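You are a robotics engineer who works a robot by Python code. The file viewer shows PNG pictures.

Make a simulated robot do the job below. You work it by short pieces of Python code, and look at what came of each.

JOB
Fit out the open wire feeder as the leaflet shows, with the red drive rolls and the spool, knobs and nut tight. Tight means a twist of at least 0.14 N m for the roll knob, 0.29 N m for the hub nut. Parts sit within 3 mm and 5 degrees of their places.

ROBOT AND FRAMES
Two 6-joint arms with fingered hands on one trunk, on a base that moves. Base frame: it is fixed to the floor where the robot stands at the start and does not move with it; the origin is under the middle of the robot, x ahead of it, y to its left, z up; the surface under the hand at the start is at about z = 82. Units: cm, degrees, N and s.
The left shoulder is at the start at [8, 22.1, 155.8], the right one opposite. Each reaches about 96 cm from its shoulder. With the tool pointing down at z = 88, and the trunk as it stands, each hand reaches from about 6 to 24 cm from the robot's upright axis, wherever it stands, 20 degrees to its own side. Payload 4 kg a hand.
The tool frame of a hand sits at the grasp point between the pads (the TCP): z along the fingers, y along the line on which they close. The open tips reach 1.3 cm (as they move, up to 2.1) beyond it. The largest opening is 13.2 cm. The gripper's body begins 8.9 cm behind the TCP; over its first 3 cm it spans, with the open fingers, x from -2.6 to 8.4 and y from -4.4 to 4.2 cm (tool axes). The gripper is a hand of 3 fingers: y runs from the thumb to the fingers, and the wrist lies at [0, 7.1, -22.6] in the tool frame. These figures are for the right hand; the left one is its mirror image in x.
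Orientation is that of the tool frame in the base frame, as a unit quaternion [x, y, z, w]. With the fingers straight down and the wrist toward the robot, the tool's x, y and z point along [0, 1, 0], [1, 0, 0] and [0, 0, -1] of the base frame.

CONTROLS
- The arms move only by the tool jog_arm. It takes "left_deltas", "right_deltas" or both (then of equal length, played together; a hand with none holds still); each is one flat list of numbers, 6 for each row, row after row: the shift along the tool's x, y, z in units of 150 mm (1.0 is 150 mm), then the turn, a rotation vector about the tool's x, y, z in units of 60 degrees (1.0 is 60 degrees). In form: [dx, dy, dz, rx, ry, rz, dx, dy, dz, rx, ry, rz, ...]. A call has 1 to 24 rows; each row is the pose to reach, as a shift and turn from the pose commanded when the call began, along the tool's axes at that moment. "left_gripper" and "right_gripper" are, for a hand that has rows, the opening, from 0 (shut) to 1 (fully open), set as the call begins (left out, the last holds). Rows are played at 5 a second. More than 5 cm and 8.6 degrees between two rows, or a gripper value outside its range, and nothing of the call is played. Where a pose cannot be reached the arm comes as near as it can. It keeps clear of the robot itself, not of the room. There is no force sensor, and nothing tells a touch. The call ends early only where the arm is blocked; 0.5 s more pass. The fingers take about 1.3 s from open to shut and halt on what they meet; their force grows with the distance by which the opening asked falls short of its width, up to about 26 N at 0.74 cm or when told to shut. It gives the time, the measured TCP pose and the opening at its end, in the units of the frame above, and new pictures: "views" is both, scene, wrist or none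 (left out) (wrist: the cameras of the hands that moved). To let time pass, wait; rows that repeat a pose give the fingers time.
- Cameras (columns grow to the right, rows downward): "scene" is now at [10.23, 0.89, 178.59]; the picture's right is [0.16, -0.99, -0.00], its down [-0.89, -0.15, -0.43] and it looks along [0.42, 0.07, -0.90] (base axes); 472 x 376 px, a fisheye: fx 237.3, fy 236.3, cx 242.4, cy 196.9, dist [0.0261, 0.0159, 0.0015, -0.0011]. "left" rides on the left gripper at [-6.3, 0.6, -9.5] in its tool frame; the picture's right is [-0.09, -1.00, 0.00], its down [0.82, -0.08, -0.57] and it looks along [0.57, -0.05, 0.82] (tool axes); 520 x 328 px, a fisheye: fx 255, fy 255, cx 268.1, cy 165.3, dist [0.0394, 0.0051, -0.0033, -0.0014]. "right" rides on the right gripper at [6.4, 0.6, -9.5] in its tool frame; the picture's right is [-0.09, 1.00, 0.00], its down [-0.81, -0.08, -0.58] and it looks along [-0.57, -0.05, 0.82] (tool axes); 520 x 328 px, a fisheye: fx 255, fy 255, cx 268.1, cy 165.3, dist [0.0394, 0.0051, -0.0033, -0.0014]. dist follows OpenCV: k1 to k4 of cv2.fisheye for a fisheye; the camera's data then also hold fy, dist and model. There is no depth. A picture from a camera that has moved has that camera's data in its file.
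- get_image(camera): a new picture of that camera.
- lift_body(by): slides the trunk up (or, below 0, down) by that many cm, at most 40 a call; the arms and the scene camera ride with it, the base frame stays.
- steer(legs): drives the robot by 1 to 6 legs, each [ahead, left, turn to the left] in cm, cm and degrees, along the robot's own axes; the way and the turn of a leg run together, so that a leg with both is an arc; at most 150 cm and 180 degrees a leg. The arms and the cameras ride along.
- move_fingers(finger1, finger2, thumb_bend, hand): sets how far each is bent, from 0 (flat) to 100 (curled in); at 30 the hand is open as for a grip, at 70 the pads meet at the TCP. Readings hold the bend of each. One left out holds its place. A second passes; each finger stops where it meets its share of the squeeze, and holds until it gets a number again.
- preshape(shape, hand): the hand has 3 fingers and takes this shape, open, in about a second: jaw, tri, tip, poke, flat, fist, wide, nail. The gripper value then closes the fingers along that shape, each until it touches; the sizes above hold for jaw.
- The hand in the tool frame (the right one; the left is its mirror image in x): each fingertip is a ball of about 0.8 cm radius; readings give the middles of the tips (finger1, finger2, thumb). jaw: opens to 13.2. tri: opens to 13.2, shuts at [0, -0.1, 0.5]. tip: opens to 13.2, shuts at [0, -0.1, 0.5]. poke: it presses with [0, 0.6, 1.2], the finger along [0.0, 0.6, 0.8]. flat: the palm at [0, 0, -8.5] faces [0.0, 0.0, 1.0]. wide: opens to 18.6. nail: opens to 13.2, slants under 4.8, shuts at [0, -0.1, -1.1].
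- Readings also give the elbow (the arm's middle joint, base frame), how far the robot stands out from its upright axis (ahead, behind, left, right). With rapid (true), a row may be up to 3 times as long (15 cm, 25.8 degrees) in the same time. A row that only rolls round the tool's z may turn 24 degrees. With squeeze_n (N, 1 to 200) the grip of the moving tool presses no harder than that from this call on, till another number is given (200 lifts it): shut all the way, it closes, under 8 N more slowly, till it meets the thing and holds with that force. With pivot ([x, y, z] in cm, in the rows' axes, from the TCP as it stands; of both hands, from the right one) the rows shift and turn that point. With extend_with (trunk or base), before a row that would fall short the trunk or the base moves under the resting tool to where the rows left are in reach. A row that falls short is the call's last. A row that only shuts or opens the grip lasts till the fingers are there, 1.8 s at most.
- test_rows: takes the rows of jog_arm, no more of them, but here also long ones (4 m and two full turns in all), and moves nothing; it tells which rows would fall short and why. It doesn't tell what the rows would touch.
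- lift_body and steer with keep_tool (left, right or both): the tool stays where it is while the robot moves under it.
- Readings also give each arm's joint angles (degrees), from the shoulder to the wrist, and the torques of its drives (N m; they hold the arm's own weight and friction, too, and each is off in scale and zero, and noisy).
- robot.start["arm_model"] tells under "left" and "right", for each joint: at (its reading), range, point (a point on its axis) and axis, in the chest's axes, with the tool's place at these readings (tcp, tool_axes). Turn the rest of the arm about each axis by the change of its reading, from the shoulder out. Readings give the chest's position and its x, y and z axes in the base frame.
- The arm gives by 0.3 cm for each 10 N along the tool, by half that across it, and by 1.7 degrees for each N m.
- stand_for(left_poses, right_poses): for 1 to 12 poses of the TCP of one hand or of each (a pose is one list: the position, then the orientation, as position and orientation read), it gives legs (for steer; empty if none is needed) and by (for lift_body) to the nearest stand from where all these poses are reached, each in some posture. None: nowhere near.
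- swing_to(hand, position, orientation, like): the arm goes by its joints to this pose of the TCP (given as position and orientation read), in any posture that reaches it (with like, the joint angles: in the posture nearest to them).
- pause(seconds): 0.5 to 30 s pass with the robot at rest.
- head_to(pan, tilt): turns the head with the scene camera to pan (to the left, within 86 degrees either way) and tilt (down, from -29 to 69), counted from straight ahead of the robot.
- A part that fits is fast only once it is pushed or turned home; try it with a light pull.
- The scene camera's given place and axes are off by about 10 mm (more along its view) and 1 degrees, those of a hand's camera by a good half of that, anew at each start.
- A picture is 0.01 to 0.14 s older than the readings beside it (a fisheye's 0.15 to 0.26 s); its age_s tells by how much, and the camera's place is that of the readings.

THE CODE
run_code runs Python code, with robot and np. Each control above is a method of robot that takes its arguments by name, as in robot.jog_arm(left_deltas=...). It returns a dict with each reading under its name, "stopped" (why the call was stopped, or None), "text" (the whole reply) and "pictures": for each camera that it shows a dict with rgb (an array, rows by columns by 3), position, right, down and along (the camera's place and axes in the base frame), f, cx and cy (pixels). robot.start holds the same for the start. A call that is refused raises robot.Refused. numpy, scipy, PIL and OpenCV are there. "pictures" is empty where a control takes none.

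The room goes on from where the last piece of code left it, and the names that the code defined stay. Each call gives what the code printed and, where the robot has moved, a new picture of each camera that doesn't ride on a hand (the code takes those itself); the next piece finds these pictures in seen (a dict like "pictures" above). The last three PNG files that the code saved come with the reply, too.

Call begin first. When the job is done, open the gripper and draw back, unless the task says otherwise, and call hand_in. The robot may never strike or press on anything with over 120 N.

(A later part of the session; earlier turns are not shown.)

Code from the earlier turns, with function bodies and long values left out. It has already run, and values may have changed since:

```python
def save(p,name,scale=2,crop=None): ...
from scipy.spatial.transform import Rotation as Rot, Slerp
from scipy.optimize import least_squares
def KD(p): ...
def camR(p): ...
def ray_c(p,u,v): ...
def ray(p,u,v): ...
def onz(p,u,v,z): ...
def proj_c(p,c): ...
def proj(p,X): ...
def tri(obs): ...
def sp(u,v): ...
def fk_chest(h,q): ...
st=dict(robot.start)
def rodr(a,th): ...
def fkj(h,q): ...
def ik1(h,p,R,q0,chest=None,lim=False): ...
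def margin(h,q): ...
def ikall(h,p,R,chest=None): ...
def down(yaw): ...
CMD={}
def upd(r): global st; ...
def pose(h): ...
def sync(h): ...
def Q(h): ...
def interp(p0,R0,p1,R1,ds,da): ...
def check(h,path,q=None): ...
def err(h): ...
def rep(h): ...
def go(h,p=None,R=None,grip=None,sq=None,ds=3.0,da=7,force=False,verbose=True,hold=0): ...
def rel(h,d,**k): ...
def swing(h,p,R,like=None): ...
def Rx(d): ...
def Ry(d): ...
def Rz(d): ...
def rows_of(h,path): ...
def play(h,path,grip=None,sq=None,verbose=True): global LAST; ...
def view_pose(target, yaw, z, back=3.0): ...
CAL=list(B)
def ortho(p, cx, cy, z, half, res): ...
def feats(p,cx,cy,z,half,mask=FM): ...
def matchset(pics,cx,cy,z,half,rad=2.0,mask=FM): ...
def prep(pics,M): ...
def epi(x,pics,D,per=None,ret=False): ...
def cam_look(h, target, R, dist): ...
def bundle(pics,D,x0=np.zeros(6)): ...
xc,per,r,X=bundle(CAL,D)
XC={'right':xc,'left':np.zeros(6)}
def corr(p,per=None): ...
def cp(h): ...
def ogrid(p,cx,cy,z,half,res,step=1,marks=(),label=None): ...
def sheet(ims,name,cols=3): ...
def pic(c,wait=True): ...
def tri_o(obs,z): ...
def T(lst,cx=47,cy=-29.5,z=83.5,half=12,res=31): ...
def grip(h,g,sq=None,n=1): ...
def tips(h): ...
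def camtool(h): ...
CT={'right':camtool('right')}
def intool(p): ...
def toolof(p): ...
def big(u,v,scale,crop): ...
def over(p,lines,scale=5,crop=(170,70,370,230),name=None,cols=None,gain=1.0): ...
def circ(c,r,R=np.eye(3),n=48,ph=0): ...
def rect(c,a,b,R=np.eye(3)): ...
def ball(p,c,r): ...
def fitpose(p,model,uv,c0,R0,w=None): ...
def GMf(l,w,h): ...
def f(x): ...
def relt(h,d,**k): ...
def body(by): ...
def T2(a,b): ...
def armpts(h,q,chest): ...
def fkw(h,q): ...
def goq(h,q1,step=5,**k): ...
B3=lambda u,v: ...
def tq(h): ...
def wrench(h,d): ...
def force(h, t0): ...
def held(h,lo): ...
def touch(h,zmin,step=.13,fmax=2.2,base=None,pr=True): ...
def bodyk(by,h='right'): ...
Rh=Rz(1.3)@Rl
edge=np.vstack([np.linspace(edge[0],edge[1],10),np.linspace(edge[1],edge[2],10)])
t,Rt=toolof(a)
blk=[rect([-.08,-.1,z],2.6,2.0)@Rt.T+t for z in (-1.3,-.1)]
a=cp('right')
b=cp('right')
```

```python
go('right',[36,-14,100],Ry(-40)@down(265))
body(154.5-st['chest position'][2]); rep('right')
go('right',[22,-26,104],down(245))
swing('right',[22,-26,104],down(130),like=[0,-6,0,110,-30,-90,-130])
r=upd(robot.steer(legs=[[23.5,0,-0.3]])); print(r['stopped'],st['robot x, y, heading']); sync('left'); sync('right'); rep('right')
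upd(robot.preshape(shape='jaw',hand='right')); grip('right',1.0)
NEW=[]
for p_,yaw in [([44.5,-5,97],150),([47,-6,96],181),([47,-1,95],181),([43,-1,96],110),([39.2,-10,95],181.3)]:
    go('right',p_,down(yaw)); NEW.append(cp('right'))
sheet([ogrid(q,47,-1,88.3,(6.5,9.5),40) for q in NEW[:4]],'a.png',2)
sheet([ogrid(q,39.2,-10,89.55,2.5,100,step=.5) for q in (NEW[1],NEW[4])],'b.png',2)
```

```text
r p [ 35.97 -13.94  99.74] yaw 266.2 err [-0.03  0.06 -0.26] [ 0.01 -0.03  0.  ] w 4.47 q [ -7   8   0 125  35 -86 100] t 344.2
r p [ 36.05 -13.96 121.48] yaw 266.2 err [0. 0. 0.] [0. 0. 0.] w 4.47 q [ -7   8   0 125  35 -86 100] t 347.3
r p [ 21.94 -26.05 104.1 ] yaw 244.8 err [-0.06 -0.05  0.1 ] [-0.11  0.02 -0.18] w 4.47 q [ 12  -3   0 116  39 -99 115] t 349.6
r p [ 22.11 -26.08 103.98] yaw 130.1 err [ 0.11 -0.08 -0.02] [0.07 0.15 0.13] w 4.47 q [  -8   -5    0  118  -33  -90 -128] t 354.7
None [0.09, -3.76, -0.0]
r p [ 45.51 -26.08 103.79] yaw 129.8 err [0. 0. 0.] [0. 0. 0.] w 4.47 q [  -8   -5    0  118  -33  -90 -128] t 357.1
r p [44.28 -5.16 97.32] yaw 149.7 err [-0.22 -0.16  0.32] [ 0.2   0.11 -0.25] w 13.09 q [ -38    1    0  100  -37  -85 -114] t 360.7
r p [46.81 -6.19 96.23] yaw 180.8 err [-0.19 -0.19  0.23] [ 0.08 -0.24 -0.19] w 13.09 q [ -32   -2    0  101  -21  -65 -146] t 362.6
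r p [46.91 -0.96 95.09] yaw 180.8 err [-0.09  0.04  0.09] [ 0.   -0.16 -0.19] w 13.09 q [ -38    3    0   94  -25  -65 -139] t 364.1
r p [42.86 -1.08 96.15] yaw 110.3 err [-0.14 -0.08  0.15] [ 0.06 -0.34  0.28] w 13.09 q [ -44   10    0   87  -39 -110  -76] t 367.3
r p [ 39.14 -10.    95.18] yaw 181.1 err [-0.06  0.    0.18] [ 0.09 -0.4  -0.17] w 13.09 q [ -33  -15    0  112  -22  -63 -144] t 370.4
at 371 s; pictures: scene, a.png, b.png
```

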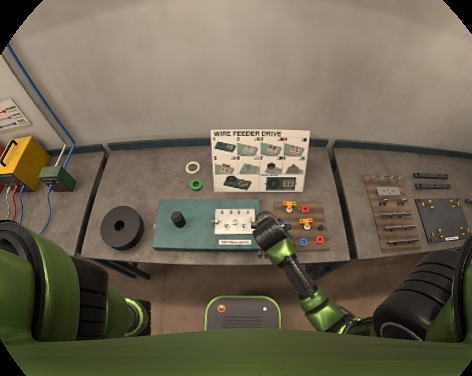

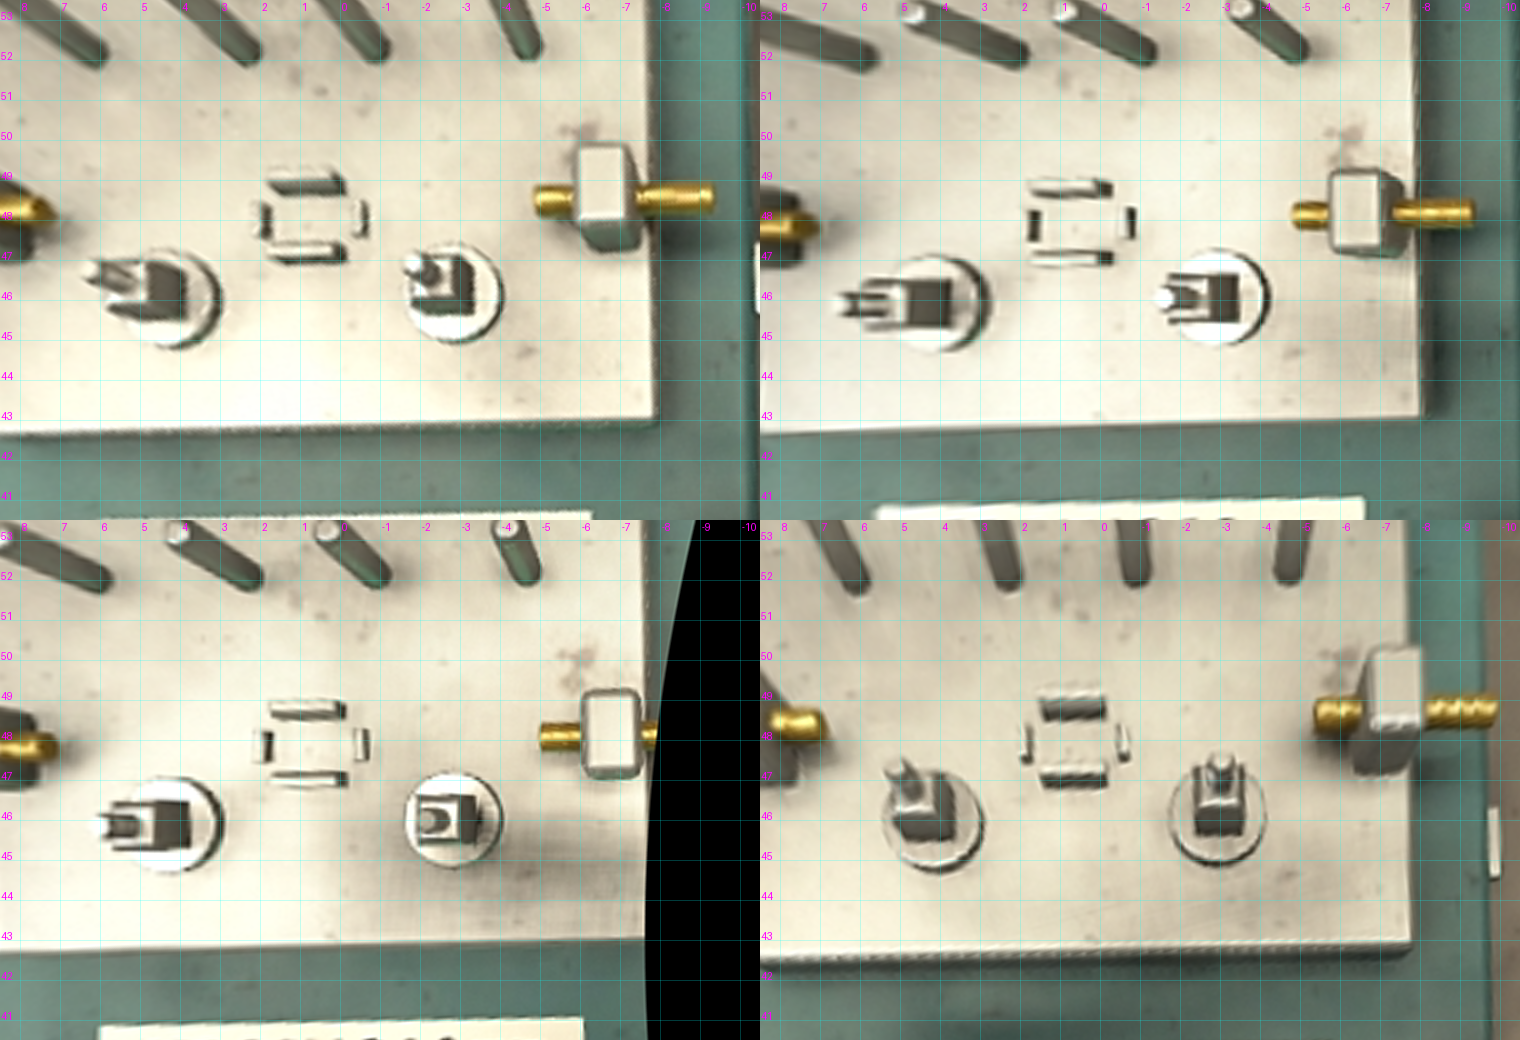

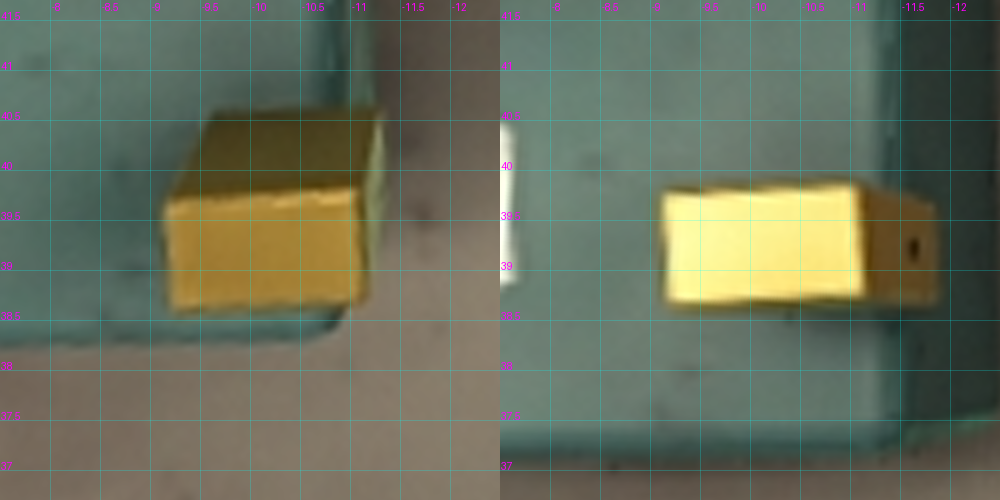

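```python
def matchF(F,rad=1.0):
    M=[]
    for i in range(len(F)):
        for j in range(i+1,len(F)):
            Wi,ui,di=F[i]; Wj,uj,dj=F[j]
            if len(Wi)<2 or len(Wj)<2: continue
            D=np.sqrt(np.maximum((di**2).sum(1)[:,None]+(dj**2).sum(1)[None]-2*di@dj.T,0))
            D[np.linalg.norm(Wi[:,None]-Wj[None],axis=2)>rad]=1000
            b=D.argmin(1); s=np.sort(D,1); bb=D.argmin(0)
            for a in range(len(Wi)):
                if s[a,0]<230 and s[a,0]<.7*s[a,1] and bb[b[a]]==a: M.append((i,j,ui[a],uj[b[a]],a,b[a]))
    return M
RAW=CAL+[q['raw'] for q in NEW]
CC0=[corr(q) for q in RAW]
F1=[feats(q,47,8,87.1,(12,26)) for q in CC0]; F2=[feats(q,48,-30,82.5,(19,21)) for q in CC0]
Ma=matchF(F1,1.2); Mb=matchF(F2,1.5); print(len(Ma),len(Mb))
D=prep(RAW,Ma+Mb); N=len(RAW)
sig=np.tile([.08,.08,.08,.1,.1,.1],(N,1))
for i in (2,4,10,14,15,16): sig[i]=[.2,.2,.2,.4,.4,1.]
def f(x):
    per=x[6:].reshape(N,6); r=epi(x[:6],RAW,D,per)
    r=np.sign(r)*np.sqrt(np.log1p((r/.35)**2))*.7
    return np.r_[r,(per/sig).ravel(),x[:6]/[.6,.6,.6,.7,.7,.7]]
s=least_squares(f,np.r_[xc,np.zeros(6*N)],max_nfev=40)
per=s.x[6:].reshape(N,6); r,X=epi(s.x[:6],RAW,D,per,True)
print(np.round(s.x[:6],3).tolist(),np.round(xc,3).tolist(),np.median(np.abs(r)),per[-5:])
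ok=np.abs(r)<.5
g=ok&(np.abs(X[:,2]-87.1)<.3); A=np.c_[X[g,0]-47,X[g,1],np.ones(g.sum())]; print('green',np.linalg.lstsq(A,X[g,2],rcond=None)[0].round(4).tolist(),np.median(X[g,2]))
for z0 in (82.05,88.3): g=ok&(np.abs(X[:,2]-z0)<.3); print(z0,np.median(X[g,2]),g.sum())
```

```text
16247 3040
[0.303, 0.165, -0.12, 0.215, -0.146, -0.388] [0.301, 0.197, -0.207, 0.202, -0.143, -0.361] 0.13145191911141393 [[-0.07 -0.04 -0.02 -0.11 -0.04 -0.05]
 [ 0.    0.04  0.08 -0.01  0.09 -0.06]
 [ 0.02 -0.16  0.12  0.01  0.04 -0.05]
 [ 0.04 -0.11  0.02  0.05  0.   -0.03]
 [-0.04  0.09 -0.01 -0.06 -0.02  0.09]]
green [-0.0006, -0.0001, 87.0835] 87.08791379584865
82.05 82.07927341576813 1016
88.3 88.27427305330748 1821
at 371 s; pictures: none, as the robot has not moved
```

```python
XC['right']=s.x[:6].copy(); CT['right']=camtool('right')
CC=[corr(p,per[i]) for i,p in enumerate(RAW)]
MAPS={}
def mkmap(name,M,F,Xm,rm,planes,args):
    pts={}
    for m,x_,r_ in zip(M,Xm,rm):
        if abs(r_)>.5: continue
        for z0 in planes:
            if abs(x_[2]-z0)<.15:
                for i,a in ((m[0],m[4]),(m[1],m[5])): pts.setdefault((i,a,z0),0); pts[(i,a,z0)]+=1
    W=[];Dd=[]
    for (i,a,z0),n in pts.items():
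        if n>=2: W.append(onz(CC[i],*F[i][1][a],z0)); Dd.append(F[i][2][a])
    MAPS[name]=(np.array(W),np.array(Dd),args); print(name,len(W))
mkmap('feeder',Ma,F1,X[:len(Ma)],r[:len(Ma)],(87.08,88.27),(47,8,87.1,(12,26)))
mkmap('board',Mb,F2,X[len(Ma):],r[len(Ma):],(82.08,82.88),(48,-30,82.5,(19,21)))
MASK0=np.full((328,520),255,np.uint8); MASK0[:4]=0;MASK0[-4:]=0;MASK0[:,:22]=0;MASK0[:,-8:]=0
def loc(q,name='feeder',pr=True):
    W,Dm,args=MAPS[name]; w,uv,d=feats(q,*args,mask=MASK0)
    if len(w)<3: print('no feats'); return q
    um=proj(q,W)
    Dd=np.sqrt(np.maximum((d**2).sum(1)[:,None]+(Dm**2).sum(1)[None]-2*d@Dm.T,0))
    Dd[np.linalg.norm(uv[:,None]-um[None],axis=2)>9]=1000
    Xs=[];us=[]
    for a in range(len(d)):
        k=np.where(Dd[a]<min(240,Dd[a].min()*1.3+10))[0]
        if len(k): Xs.append(np.median(W[k],0)); us.append(uv[a])
    Xs=np.array(Xs); us=np.array(us)
    if len(Xs)<6: print('few',len(Xs)); return q
    def mk(x):
        R=Rot.from_rotvec(np.radians(x[3:])).as_matrix()@camR(q); o=dict(q); o.update(position=q['position']+x[:3],right=R[:,0],down=R[:,1],along=R[:,2]); return o
    x=np.zeros(6)
    for c_ in (2.,.8,.4):
        def f(x):
            e=proj(mk(x),Xs)-us; n=np.linalg.norm(e,axis=1)+1e-9
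            return np.r_[(e*(np.sqrt(np.log1p((n/c_)**2))/n)[:,None]).ravel(),x/[.1,.1,.1,.12,.12,.12]]
        x=least_squares(f,x).x
    o=mk(x); n=np.linalg.norm(proj(o,Xs)-us,axis=1)
    t,Rt=toolof(o); o['t']=t; o['Rt']=Rt
    if pr: print('loc n',(n<.7).sum(),'/',len(n),'corr',x,'tool',t,'rot',np.degrees(Rot.from_matrix(Rt@CMD[q['cam']][1].T).as_rotvec()),'cmd',CMD[q['cam']][0])
    return o
for q in NEW: loc(q)
sel=(1,2,3,4,22,23,24,25)
sheet([ogrid(CC[i],47.9,.57,88.8,2,100,step=.5,label=i) for i in sel],'a.png',4)
sheet([ogrid(CC[i],47.9,.57,88.27,2,100,step=.5,label=i) for i in sel],'b.png',4)
```

```text
spread [0.1  0.09 0.08] [0.08 0.1  0.07]
feeder 3273
board 365
loc n 244 / 276 corr [-0.04 -0.03 -0.12 -0.11 -0.03 -0.02] tool [44.32 -5.16 97.29] rot [  0.24   0.25 -31.45] cmd [ 39.2 -10.   95. ]
loc n 201 / 219 corr [-0.    0.07 -0.02 -0.01  0.06 -0.04] tool [46.89 -6.14 96.3 ] rot [ 0.12 -0.13 -0.45] cmd [ 39.2 -10.   95. ]
loc n 228 / 259 corr [ 0.02 -0.13  0.04 -0.01  0.03 -0.02] tool [46.98 -1.13 95.21] rot [ 0.05 -0.09 -0.47] cmd [ 39.2 -10.   95. ]
loc n 195 / 246 corr [ 0.07 -0.09 -0.07 -0.01  0.01 -0.01] tool [42.9  -1.05 96.25] rot [  0.04  -0.22 -71.04] cmd [ 39.2 -10.   95. ]
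loc n 142 / 160 corr [-0.03  0.11 -0.1  -0.05 -0.02  0.12] tool [ 39.15 -10.08  95.2 ] rot [-0.01 -0.34 -0.18] cmd [ 39.2 -10.   95. ]
at 371 s; pictures: a.png, b.png
```

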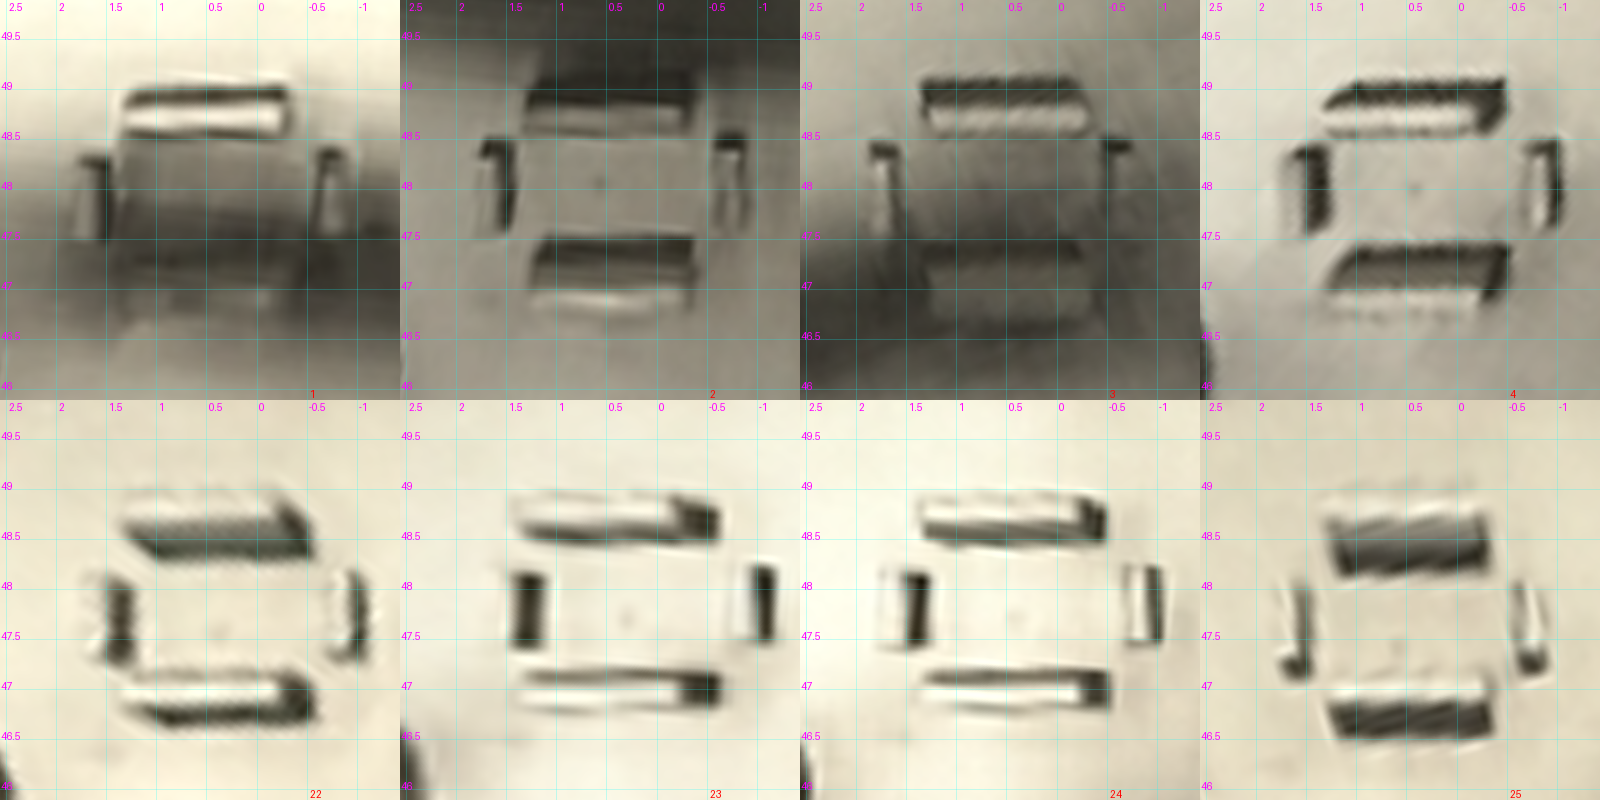

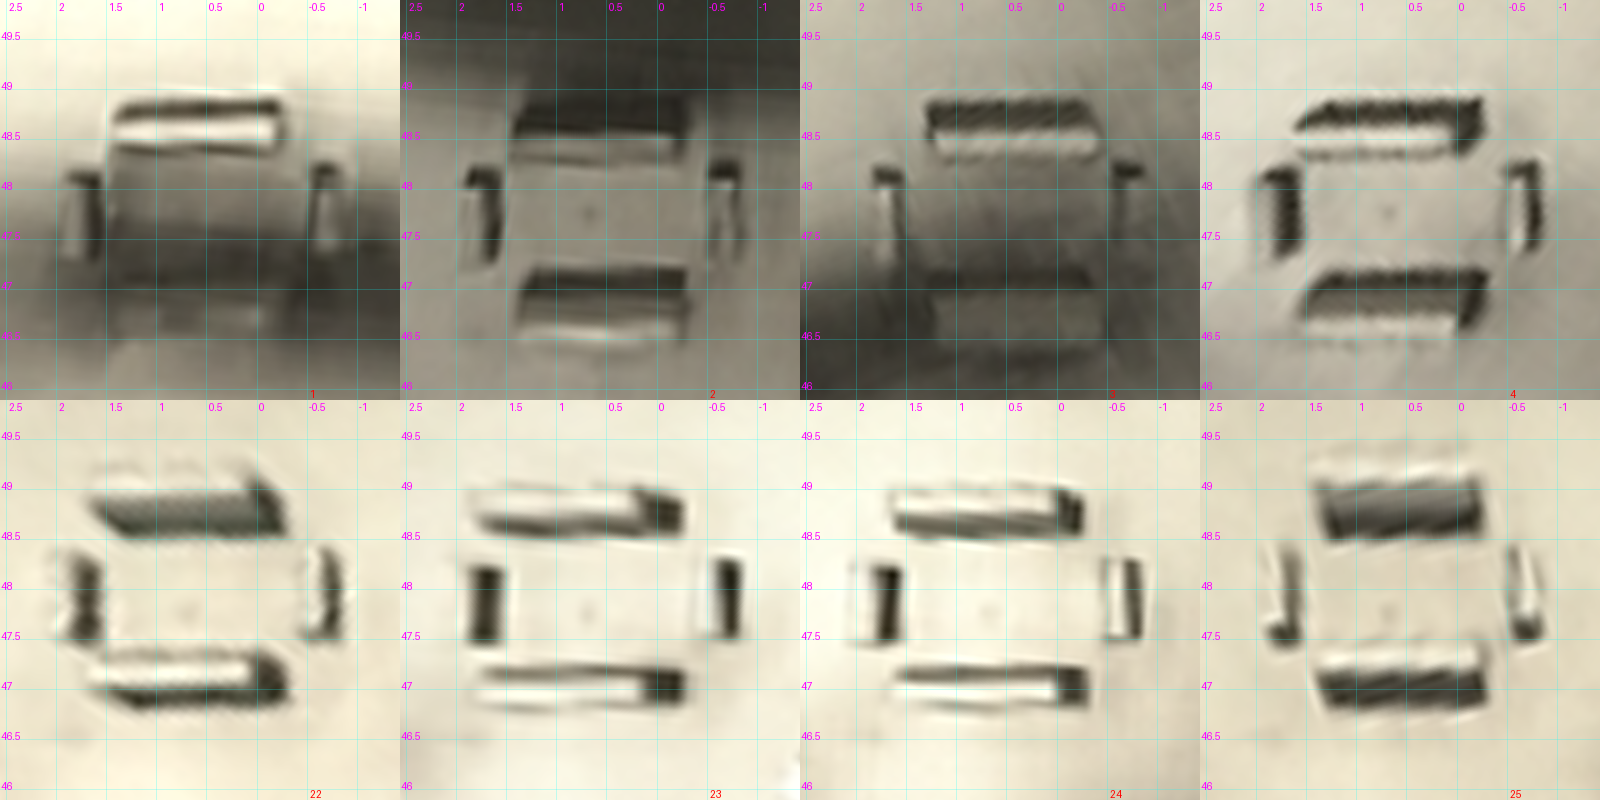

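```python
def adopt(q):
    h=q['cam']
    if 't' in q: CMD[h]=(q['t'].copy(),q['Rt'].copy())
def look(h='right',name='feeder',ad=True,pr=True):
    q=loc(cp(h),name,pr)
    if ad: adopt(q)
    return q
q=look()
grip('right',.2,sq=5)
go('right',[39.22,-10.02,91.5],down(182.2),ds=1); q=look()
go('right',[39.22,-10.02,89.1],down(182.2),ds=.6); q2=look()
def boxl(c,l,w,h,R): return [rect(c,l,w,R),rect(np.array(c)+R@[0,0,-h],l,w,R)]
sheet([over(a,boxl([39.22,-10.02,89.58],1.9,1.1,2.5,Rz(92.2)),7,(210,80,320,210)) for a in (q,q2)],'a.png'); tips('right')
```

```text
loc n 127 / 151 corr [ 0.03 -0.07  0.2  -0.01 -0.02 -0.  ] tool [ 39.1  -10.07  95.25] rot [ 0.03 -0.4  -0.22] cmd [ 39.2 -10.   95. ]
r p [39.15 -9.93 91.59] yaw 182.3 err [-0.07  0.09  0.09] [0.08 0.24 0.07] w 2.65 q [ -32  -14    0  106  -22  -57 -144] t 375.2
loc n 124 / 147 corr [ 0.03  0.01  0.01 -0.01  0.01  0.05] tool [39.16 -9.98 91.55] rot [0.07 0.34 0.22] cmd [ 39.22 -10.02  91.5 ]
r p [ 39.19 -10.04  88.9 ] yaw 182.4 err [-0.03 -0.02 -0.2 ] [-0.   -0.    0.23] w 2.65 q [ -32  -14    0  101  -24  -53 -142] t 377.0
loc n 115 / 139 corr [-0.05 -0.01  0.04 -0.13 -0.04  0.04] tool [ 39.19 -10.11  89.04] rot [-0.07 -0.01  0.24] cmd [ 39.22 -10.02  89.1 ]
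w 2.65 jaw [62.0, 62.0, 62.0] [[1.19, 2.03, 0.57], [-1.17, 2.06, 0.48], [0.03, -2.17, 0.4]]
at 377 s; pictures: scene, a.png
```

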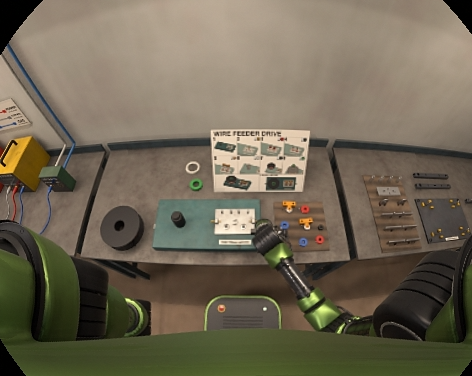

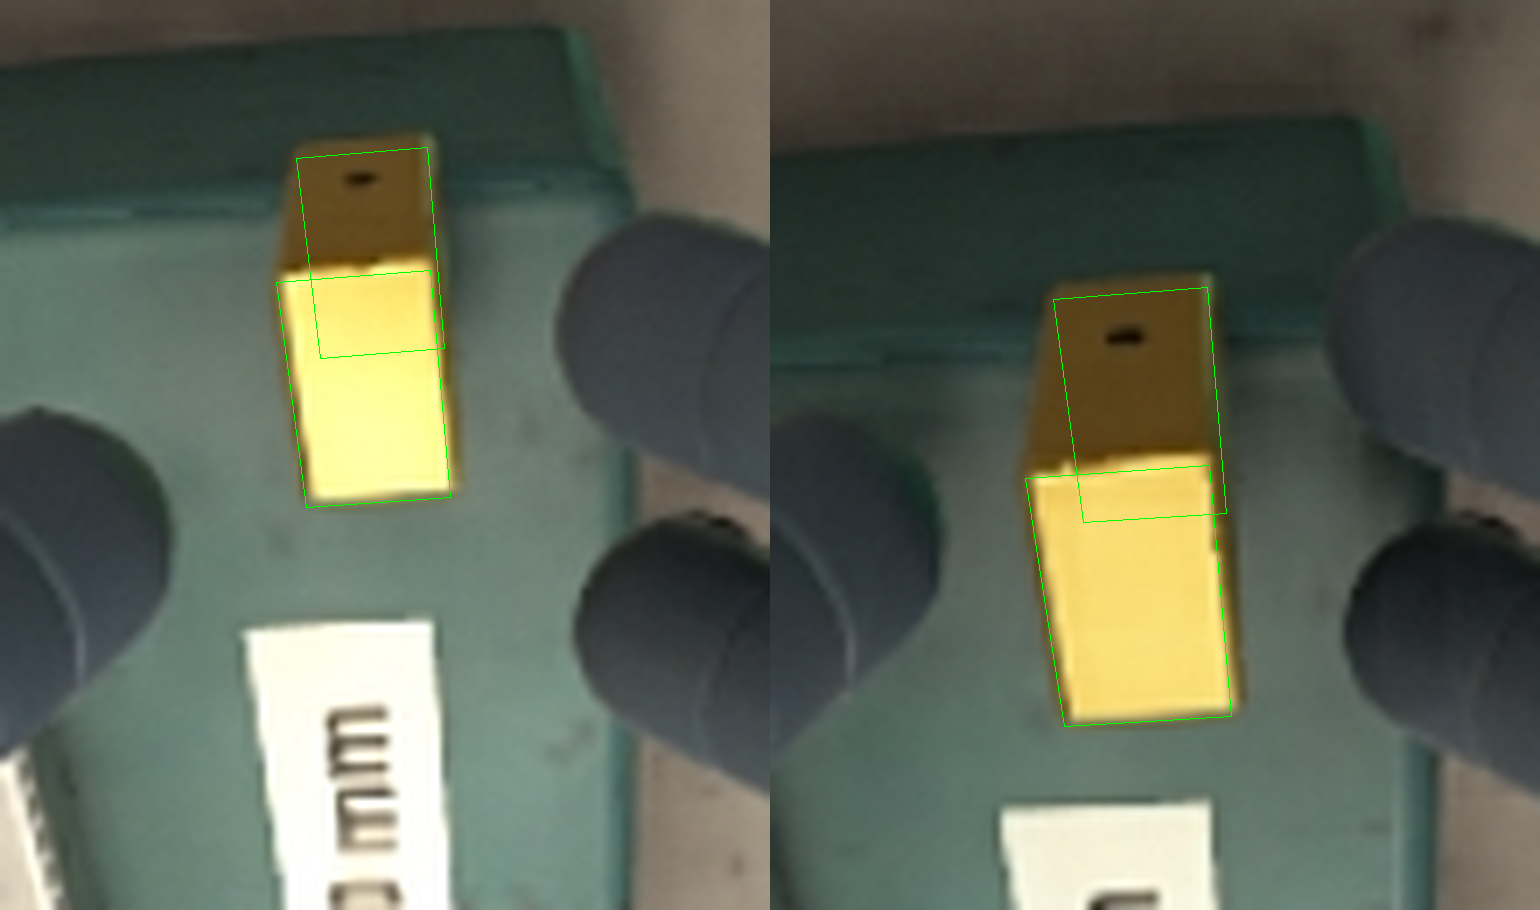

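```python
go('right',[39.15,-10.07,89.08],down(182.2))
grip('right',.7/13.2,sq=5,n=4); tips('right'); a=look(ad=False)
rel('right',[0,0,.5],ds=.25); b=look(ad=False); tips('right')
rel('right',[1,2.5,0],ds=.7); c_=look(); tips('right')
crg=(215,100,315,210)
def tbox(c,l,w,h,R=np.eye(3)): return [rect(c,l,w,R),rect(np.array(c)+R@[0,0,h],l,w,R)]
sheet([over(intool(q),tbox([0,-.1,-.5],2.0,1.2,2.5),6,crg) for q in (a,b,c_)],'a.png')
```

```text
r p [39.16 -9.97 88.97] yaw 181.9 err [ 0.01  0.1  -0.11] [-0.16 -0.   -0.26] w 2.65 q [ -33  -14    0  101  -24  -54 -141] t 378.0
w 1.03 jaw [68.0, 68.0, 67.0] [[1.22, 1.2, 0.52], [-1.2, 1.19, 0.54], [0.02, -1.33, 0.35]]
loc n 117 / 138 corr [ 0.07  0.01  0.03 -0.14  0.01  0.06] tool [ 39.15 -10.    89.  ] rot [-0.14  0.   -0.27] cmd [ 39.15 -10.07  89.08]
r p [ 39.25 -10.    89.59] yaw 181.9 err [0.1  0.07 0.01] [-0.16 -0.   -0.26] w 1.03 q [ -33  -14    0  102  -24  -54 -141] t 380.8
loc n 111 / 130 corr [ 0.06 -0.1   0.07 -0.01  0.06  0.07] tool [ 39.16 -10.01  89.53] rot [-0.14 -0.07 -0.32] cmd [ 39.15 -10.07  89.58]
w 1.03 jaw [68.0, 68.0, 67.0] [[1.22, 1.2, 0.52], [-1.2, 1.19, 0.54], [0.02, -1.33, 0.35]]
r p [40.35 -7.55 89.43] yaw 181.9 err [ 0.2   0.02 -0.15] [-0.16 -0.   -0.26] w 1.03 q [ -35  -11    0   99  -25  -56 -138] t 382.7
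loc n 98 / 112 corr [ 0.01  0.03  0.03 -0.01  0.04  0.04] tool [40.25 -7.61 89.62] rot [-0.1  -0.01 -0.3 ] cmd [40.15 -7.57 89.58]
w 1.03 jaw [68.0, 68.0, 67.0] [[1.22, 1.2, 0.52], [-1.2, 1.19, 0.54], [0.02, -1.33, 0.35]]
at 383 s; pictures: scene, a.png
```

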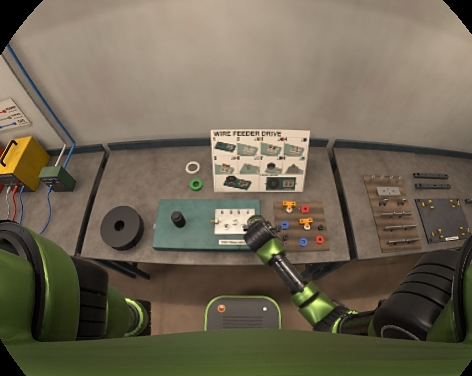

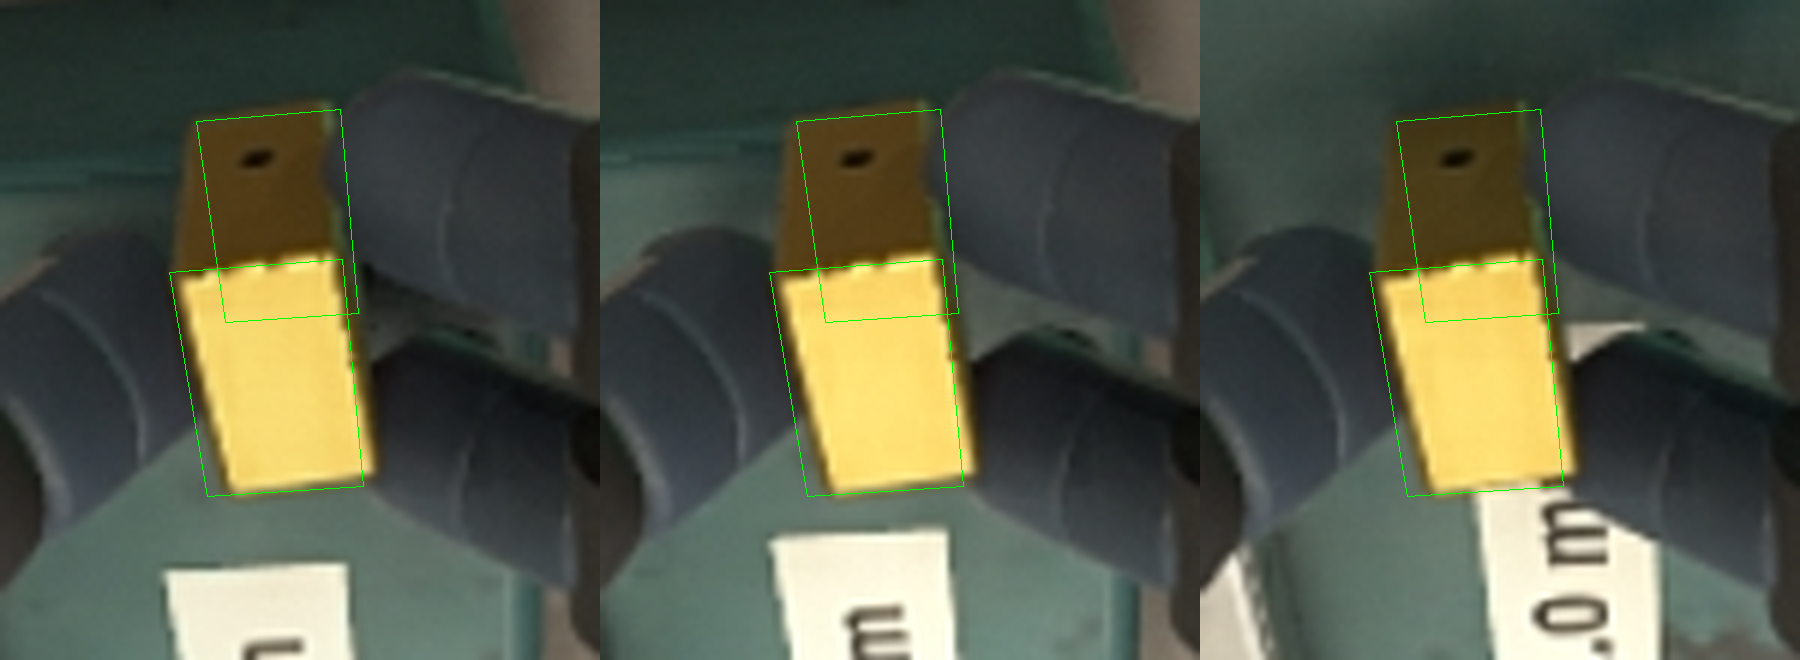

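```python
uv=[big(*k,6,crg) for k in [(177,277),(337,250),(377,473),(227,495),(190,115),(328,98)]]
gc,gR=fitpose(intool(a),GMf(1.97,1.15,2.5),uv,np.array([0,-.1,-.58]),np.eye(3),[1,1,.05,8,2,10])
def place(ct,Rt_,cw,Rw):
    # tool pose that puts object frame (ct,Rt_ in tool) at (cw,Rw in base)
    R=Rw@Rt_.T; return np.array(cw)-R@ct,R
SOCK=np.array([47.86,.53,88.27])
rel('right',[0,0,4.5],ds=.8); held('right',.85)
p_,R_=place(gc,gR,SOCK+[0,0,2.5+3.6],down(181.3))
go('right',p_,R_,ds=.9,da=3); held('right',.85); q=look()
sheet([over(intool(k),tbox(gc,1.97,1.15,2.5,gR),8,crg) for k in (a,q)],'a.png')
```

```text
fit c [ 0.08 -0.02 -0.56] rot [ 1.84  1.38 -3.56] res [-0.5 -0.2  0.5  0.2  0.   0.1  0.  -0.2  0.   0.4 -0.  -0.3]
r p [40.25 -7.6  94.12] yaw 181.9 err [0.   0.01 0.  ] [-0.07  0.01  0.05] w 1.03 q [ -35  -11    0  107  -23  -63 -142] t 385.0
r p [47.74  0.75 93.7 ] yaw 178.0 err [-0.08  0.12 -0.11] [-0.13  0.34  0.24] w 1.03 q [ -38    6    0   88  -25  -65 -135] t 388.2
loc n 136 / 162 corr [-0.05  0.13  0.03  0.08  0.02 -0.04] tool [47.82  0.67 93.73] rot [-0.08  0.33  0.19] cmd [47.82  0.63 93.81]
at 389 s; pictures: scene, a.png
```

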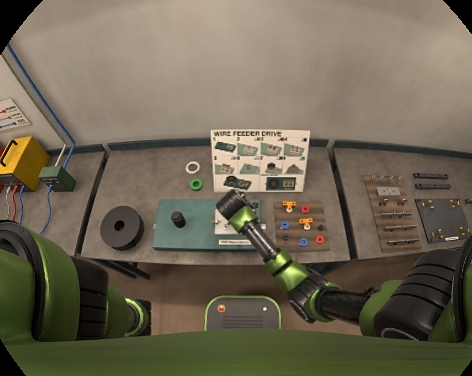

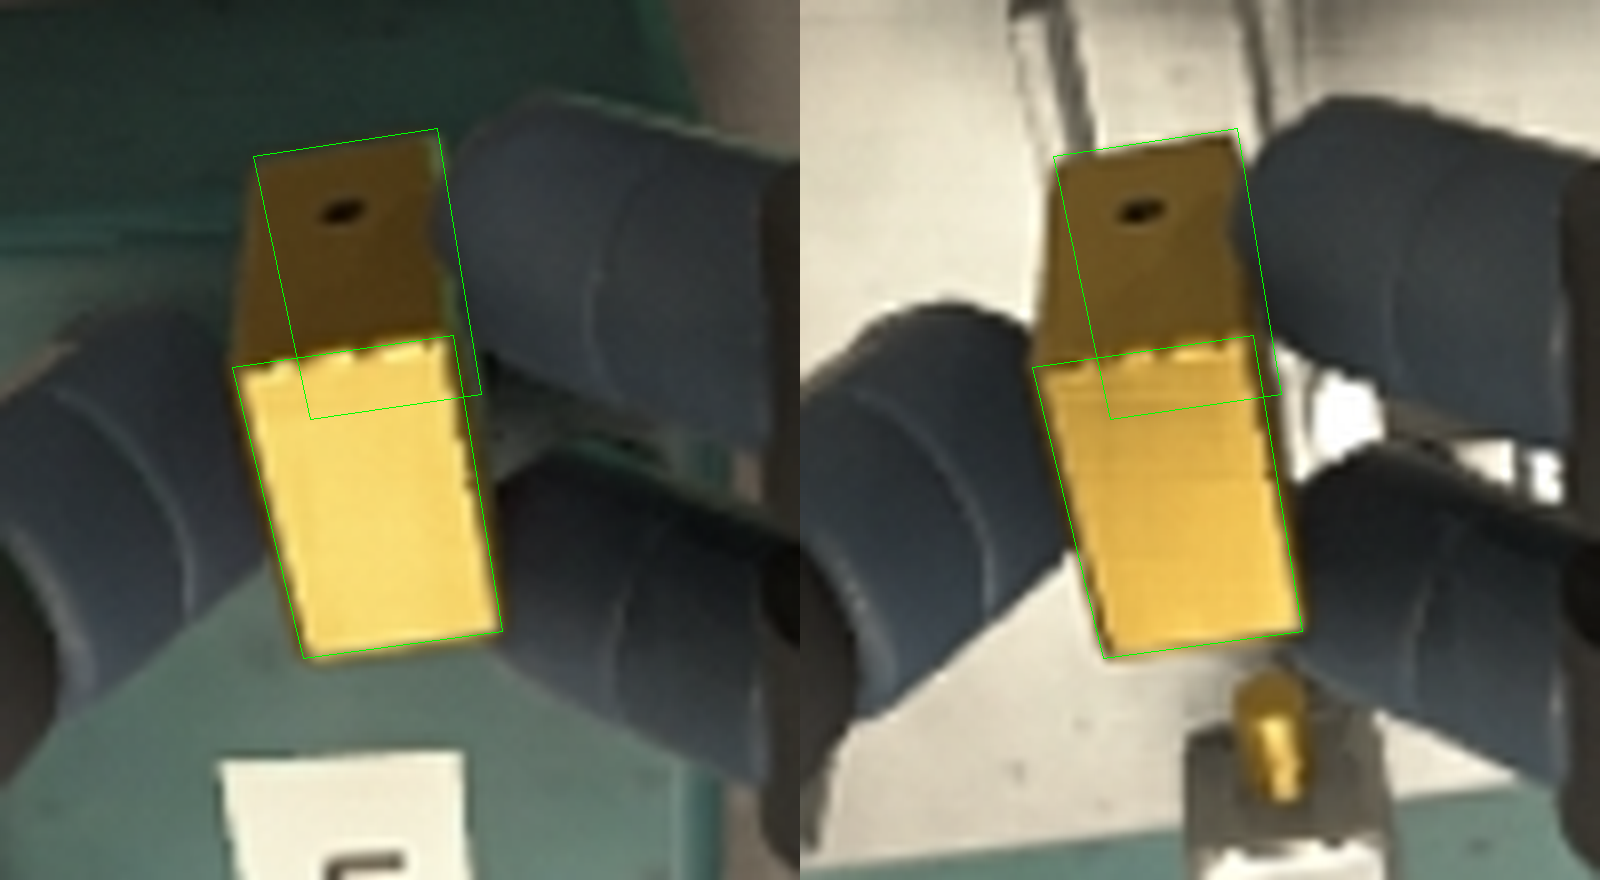

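```python
uv=[big(*k,8,crg) for k in [(233,368),(453,336),(503,632),(304,660),(253,163),(437,133)]]
gc,gR=fitpose(intool(q),GMf(1.97,1.15,2.5),uv,np.array([0,-.1,-.58]),np.eye(3),[1,1,.05,8,.7,10])
def servo(pR,h='right',name='feeder',n=3,tol=.04,ds=.8):
    for k in range(n):
        go(h,*pR,ds=ds,da=3,verbose=False); q=look(h,name)
        if 't' not in q or (np.linalg.norm((q['t']-pR[0])[:2])<tol and np.degrees(Rot.from_matrix(q['Rt']@pR[1].T).magnitude())<.6): break
    return q
q=servo(place(gc,gR,SOCK+[0,0,2.5+.8],down(181.3))); held('right',.85)
def inw(q,L): return [np.array(l)@q['Rt'].T+q['t'] for l in L]
over(q,inw(q,tbox(gc,1.97,1.15,2.5,gR))+[rect(SOCK,2.07,1.3,Rz(91.3))],9,(210,85,320,200),'a.png',cols=[(0,255,0),(0,255,0),(255,0,0)])
```

```text
fit c [ 0.07 -0.02 -0.55] rot [ 2.03  0.59 -3.66] res [-0.  -0.   0.  -0.2  0.1  0.1 -0.   0.1  0.1 -0.1 -0.1  0.1]
loc n 123 / 140 corr [-0.02  0.05  0.03 -0.01  0.03  0.06] tool [47.8   0.65 90.95] rot [ 0.11 -0.19 -0.18] cmd [47.82  0.61 91.02]
loc n 119 / 149 corr [-0.   -0.01  0.11  0.02  0.02 -0.03] tool [47.78  0.54 91.07] rot [ 0.09 -0.17 -0.18] cmd [47.82  0.61 91.02]
loc n 119 / 148 corr [ 0.05 -0.15  0.08 -0.   -0.03  0.  ] tool [47.96  0.64 91.05] rot [ 0.04 -0.1   0.31] cmd [47.82  0.61 91.02]
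at 393 s; pictures: scene, a.png
```

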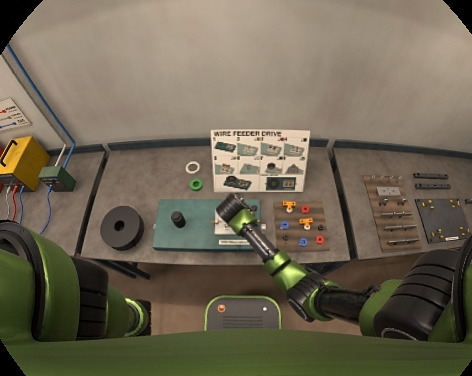

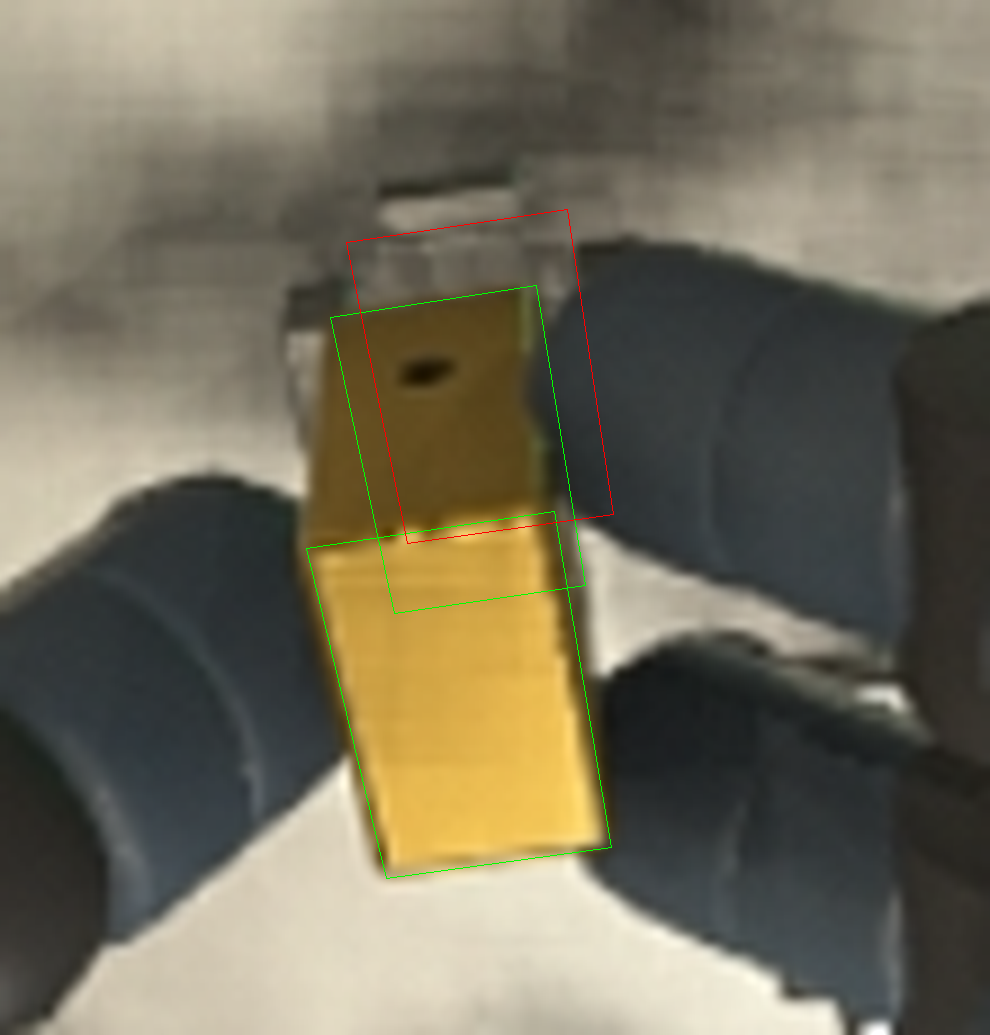

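```python
p_,R_=place(gc,gR,SOCK+[0,0,2.5+.65],down(181.3))
go('right',p_+[.03,0,0],R_); q=look(ad=False)
print(touch('right',p_[2]-.35,step=.12,fmax=3.5)); q=look(ad=False); print('target',place(gc,gR,SOCK+[0,0,2.5],down(181.3))[0])
over(q,inw(q,tbox(gc,1.97,1.15,2.5,gR))+[rect(SOCK,2.07,1.3,Rz(91.3))],9,(210,85,320,200),'a.png',cols=[(0,255,0),(0,255,0),(255,0,0)])
```

```text
r p [47.72  0.67 90.78] yaw 177.5 err [-0.13  0.06 -0.09] [-0.07  0.39 -0.15] w 1.03 q [ -38    7    0   82  -26  -62 -132] t 393.1
loc n 117 / 146 corr [ 0.03 -0.15  0.14  0.07  0.06  0.03] tool [47.8   0.63 90.85] rot [-0.02  0.44 -0.2 ] cmd [47.85  0.61 90.87]
[47.85  0.61 90.75] [47.65  0.59 90.81] [-0.83 -0.86  1.84] 1.03
[47.85  0.61 90.63] [47.8   0.63 90.64] [-1.05 -1.09  2.04] 1.03
[47.85  0.61 90.52] [47.74  0.56 90.42] [-0.47 -0.88  1.3 ] 1.03
False
loc n 122 / 146 corr [ 0.03  0.06  0.09  0.05  0.06 -0.  ] tool [47.78  0.6  90.51] rot [-0.04  0.41 -0.2 ] cmd [47.85  0.61 90.52]
target [47.82  0.61 90.22]
at 396 s; pictures: scene, a.png
```

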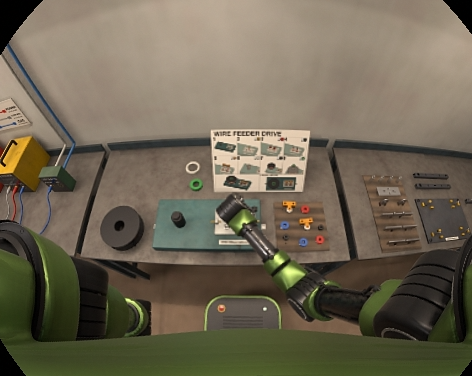

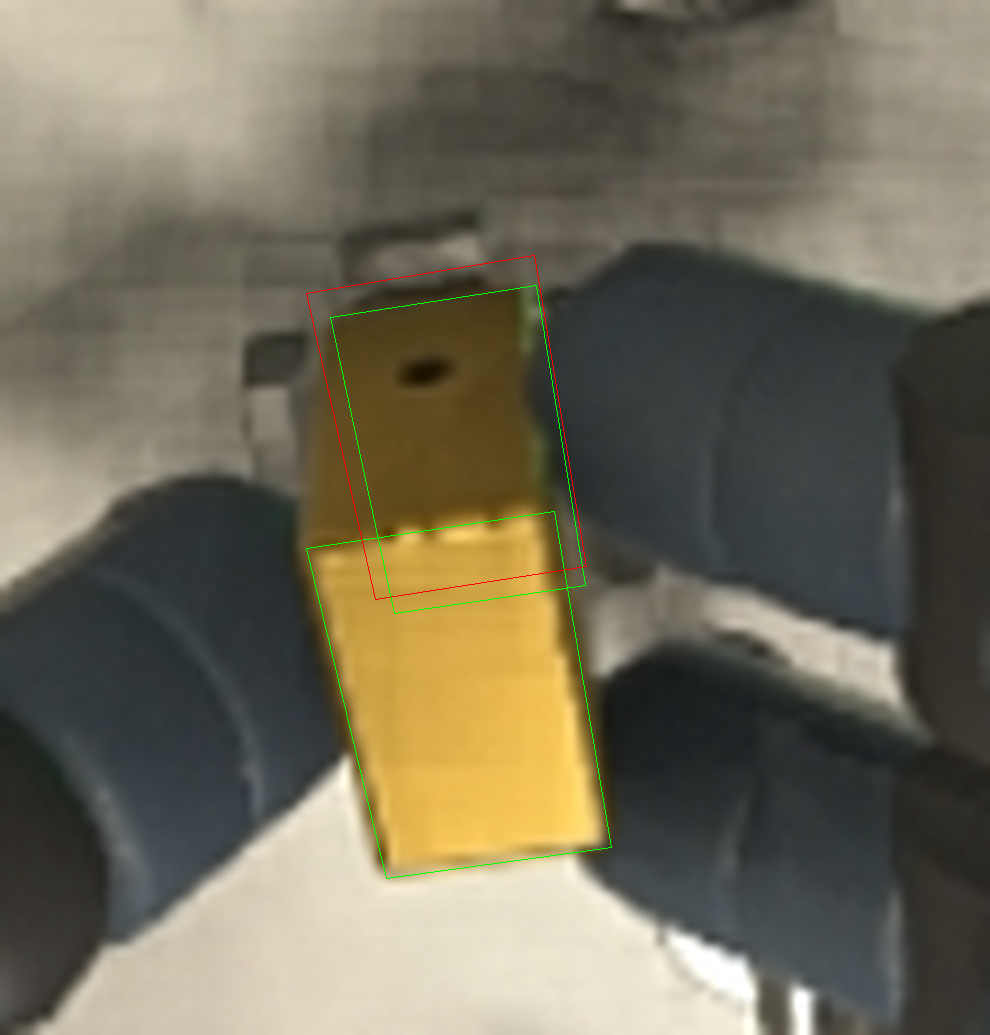

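```python
rel('right',[.03,0,0],verbose=False)
print(touch('right',89.95,step=.12,fmax=3.5)); q=look(ad=False)
over(q,inw(q,tbox(gc,1.97,1.15,2.5,gR))+[rect(SOCK,2.07,1.3,Rz(91.3))],9,(210,85,320,200),'a.png',cols=[(0,255,0),(0,255,0),(255,0,0)])
```

```text
[47.88  0.61 90.4 ] [47.76  0.58 90.25] [-1.14  0.08 -0.93] 1.03
[47.88  0.61 90.28] [47.76  0.59 90.25] [ 0.63  0.35 -2.65] 1.03
[47.88  0.61 90.16] [47.81  0.54 90.09] [ 0.32 -0.07 -1.89] 1.03
[47.88  0.61 90.04] [47.81  0.55 90.07] [ 0.19  0.13 -1.71] 1.03
[47.88  0.61 89.95] [47.75  0.65 90.07] [-0.73 -0.21  1.  ] 1.04
False
loc n 122 / 152 corr [0.05 0.   0.05 0.08 0.03 0.13] tool [47.79  0.61 90.11] rot [-0.    0.33 -0.21] cmd [47.88  0.61 89.95]
at 400 s; pictures: scene, a.png
```

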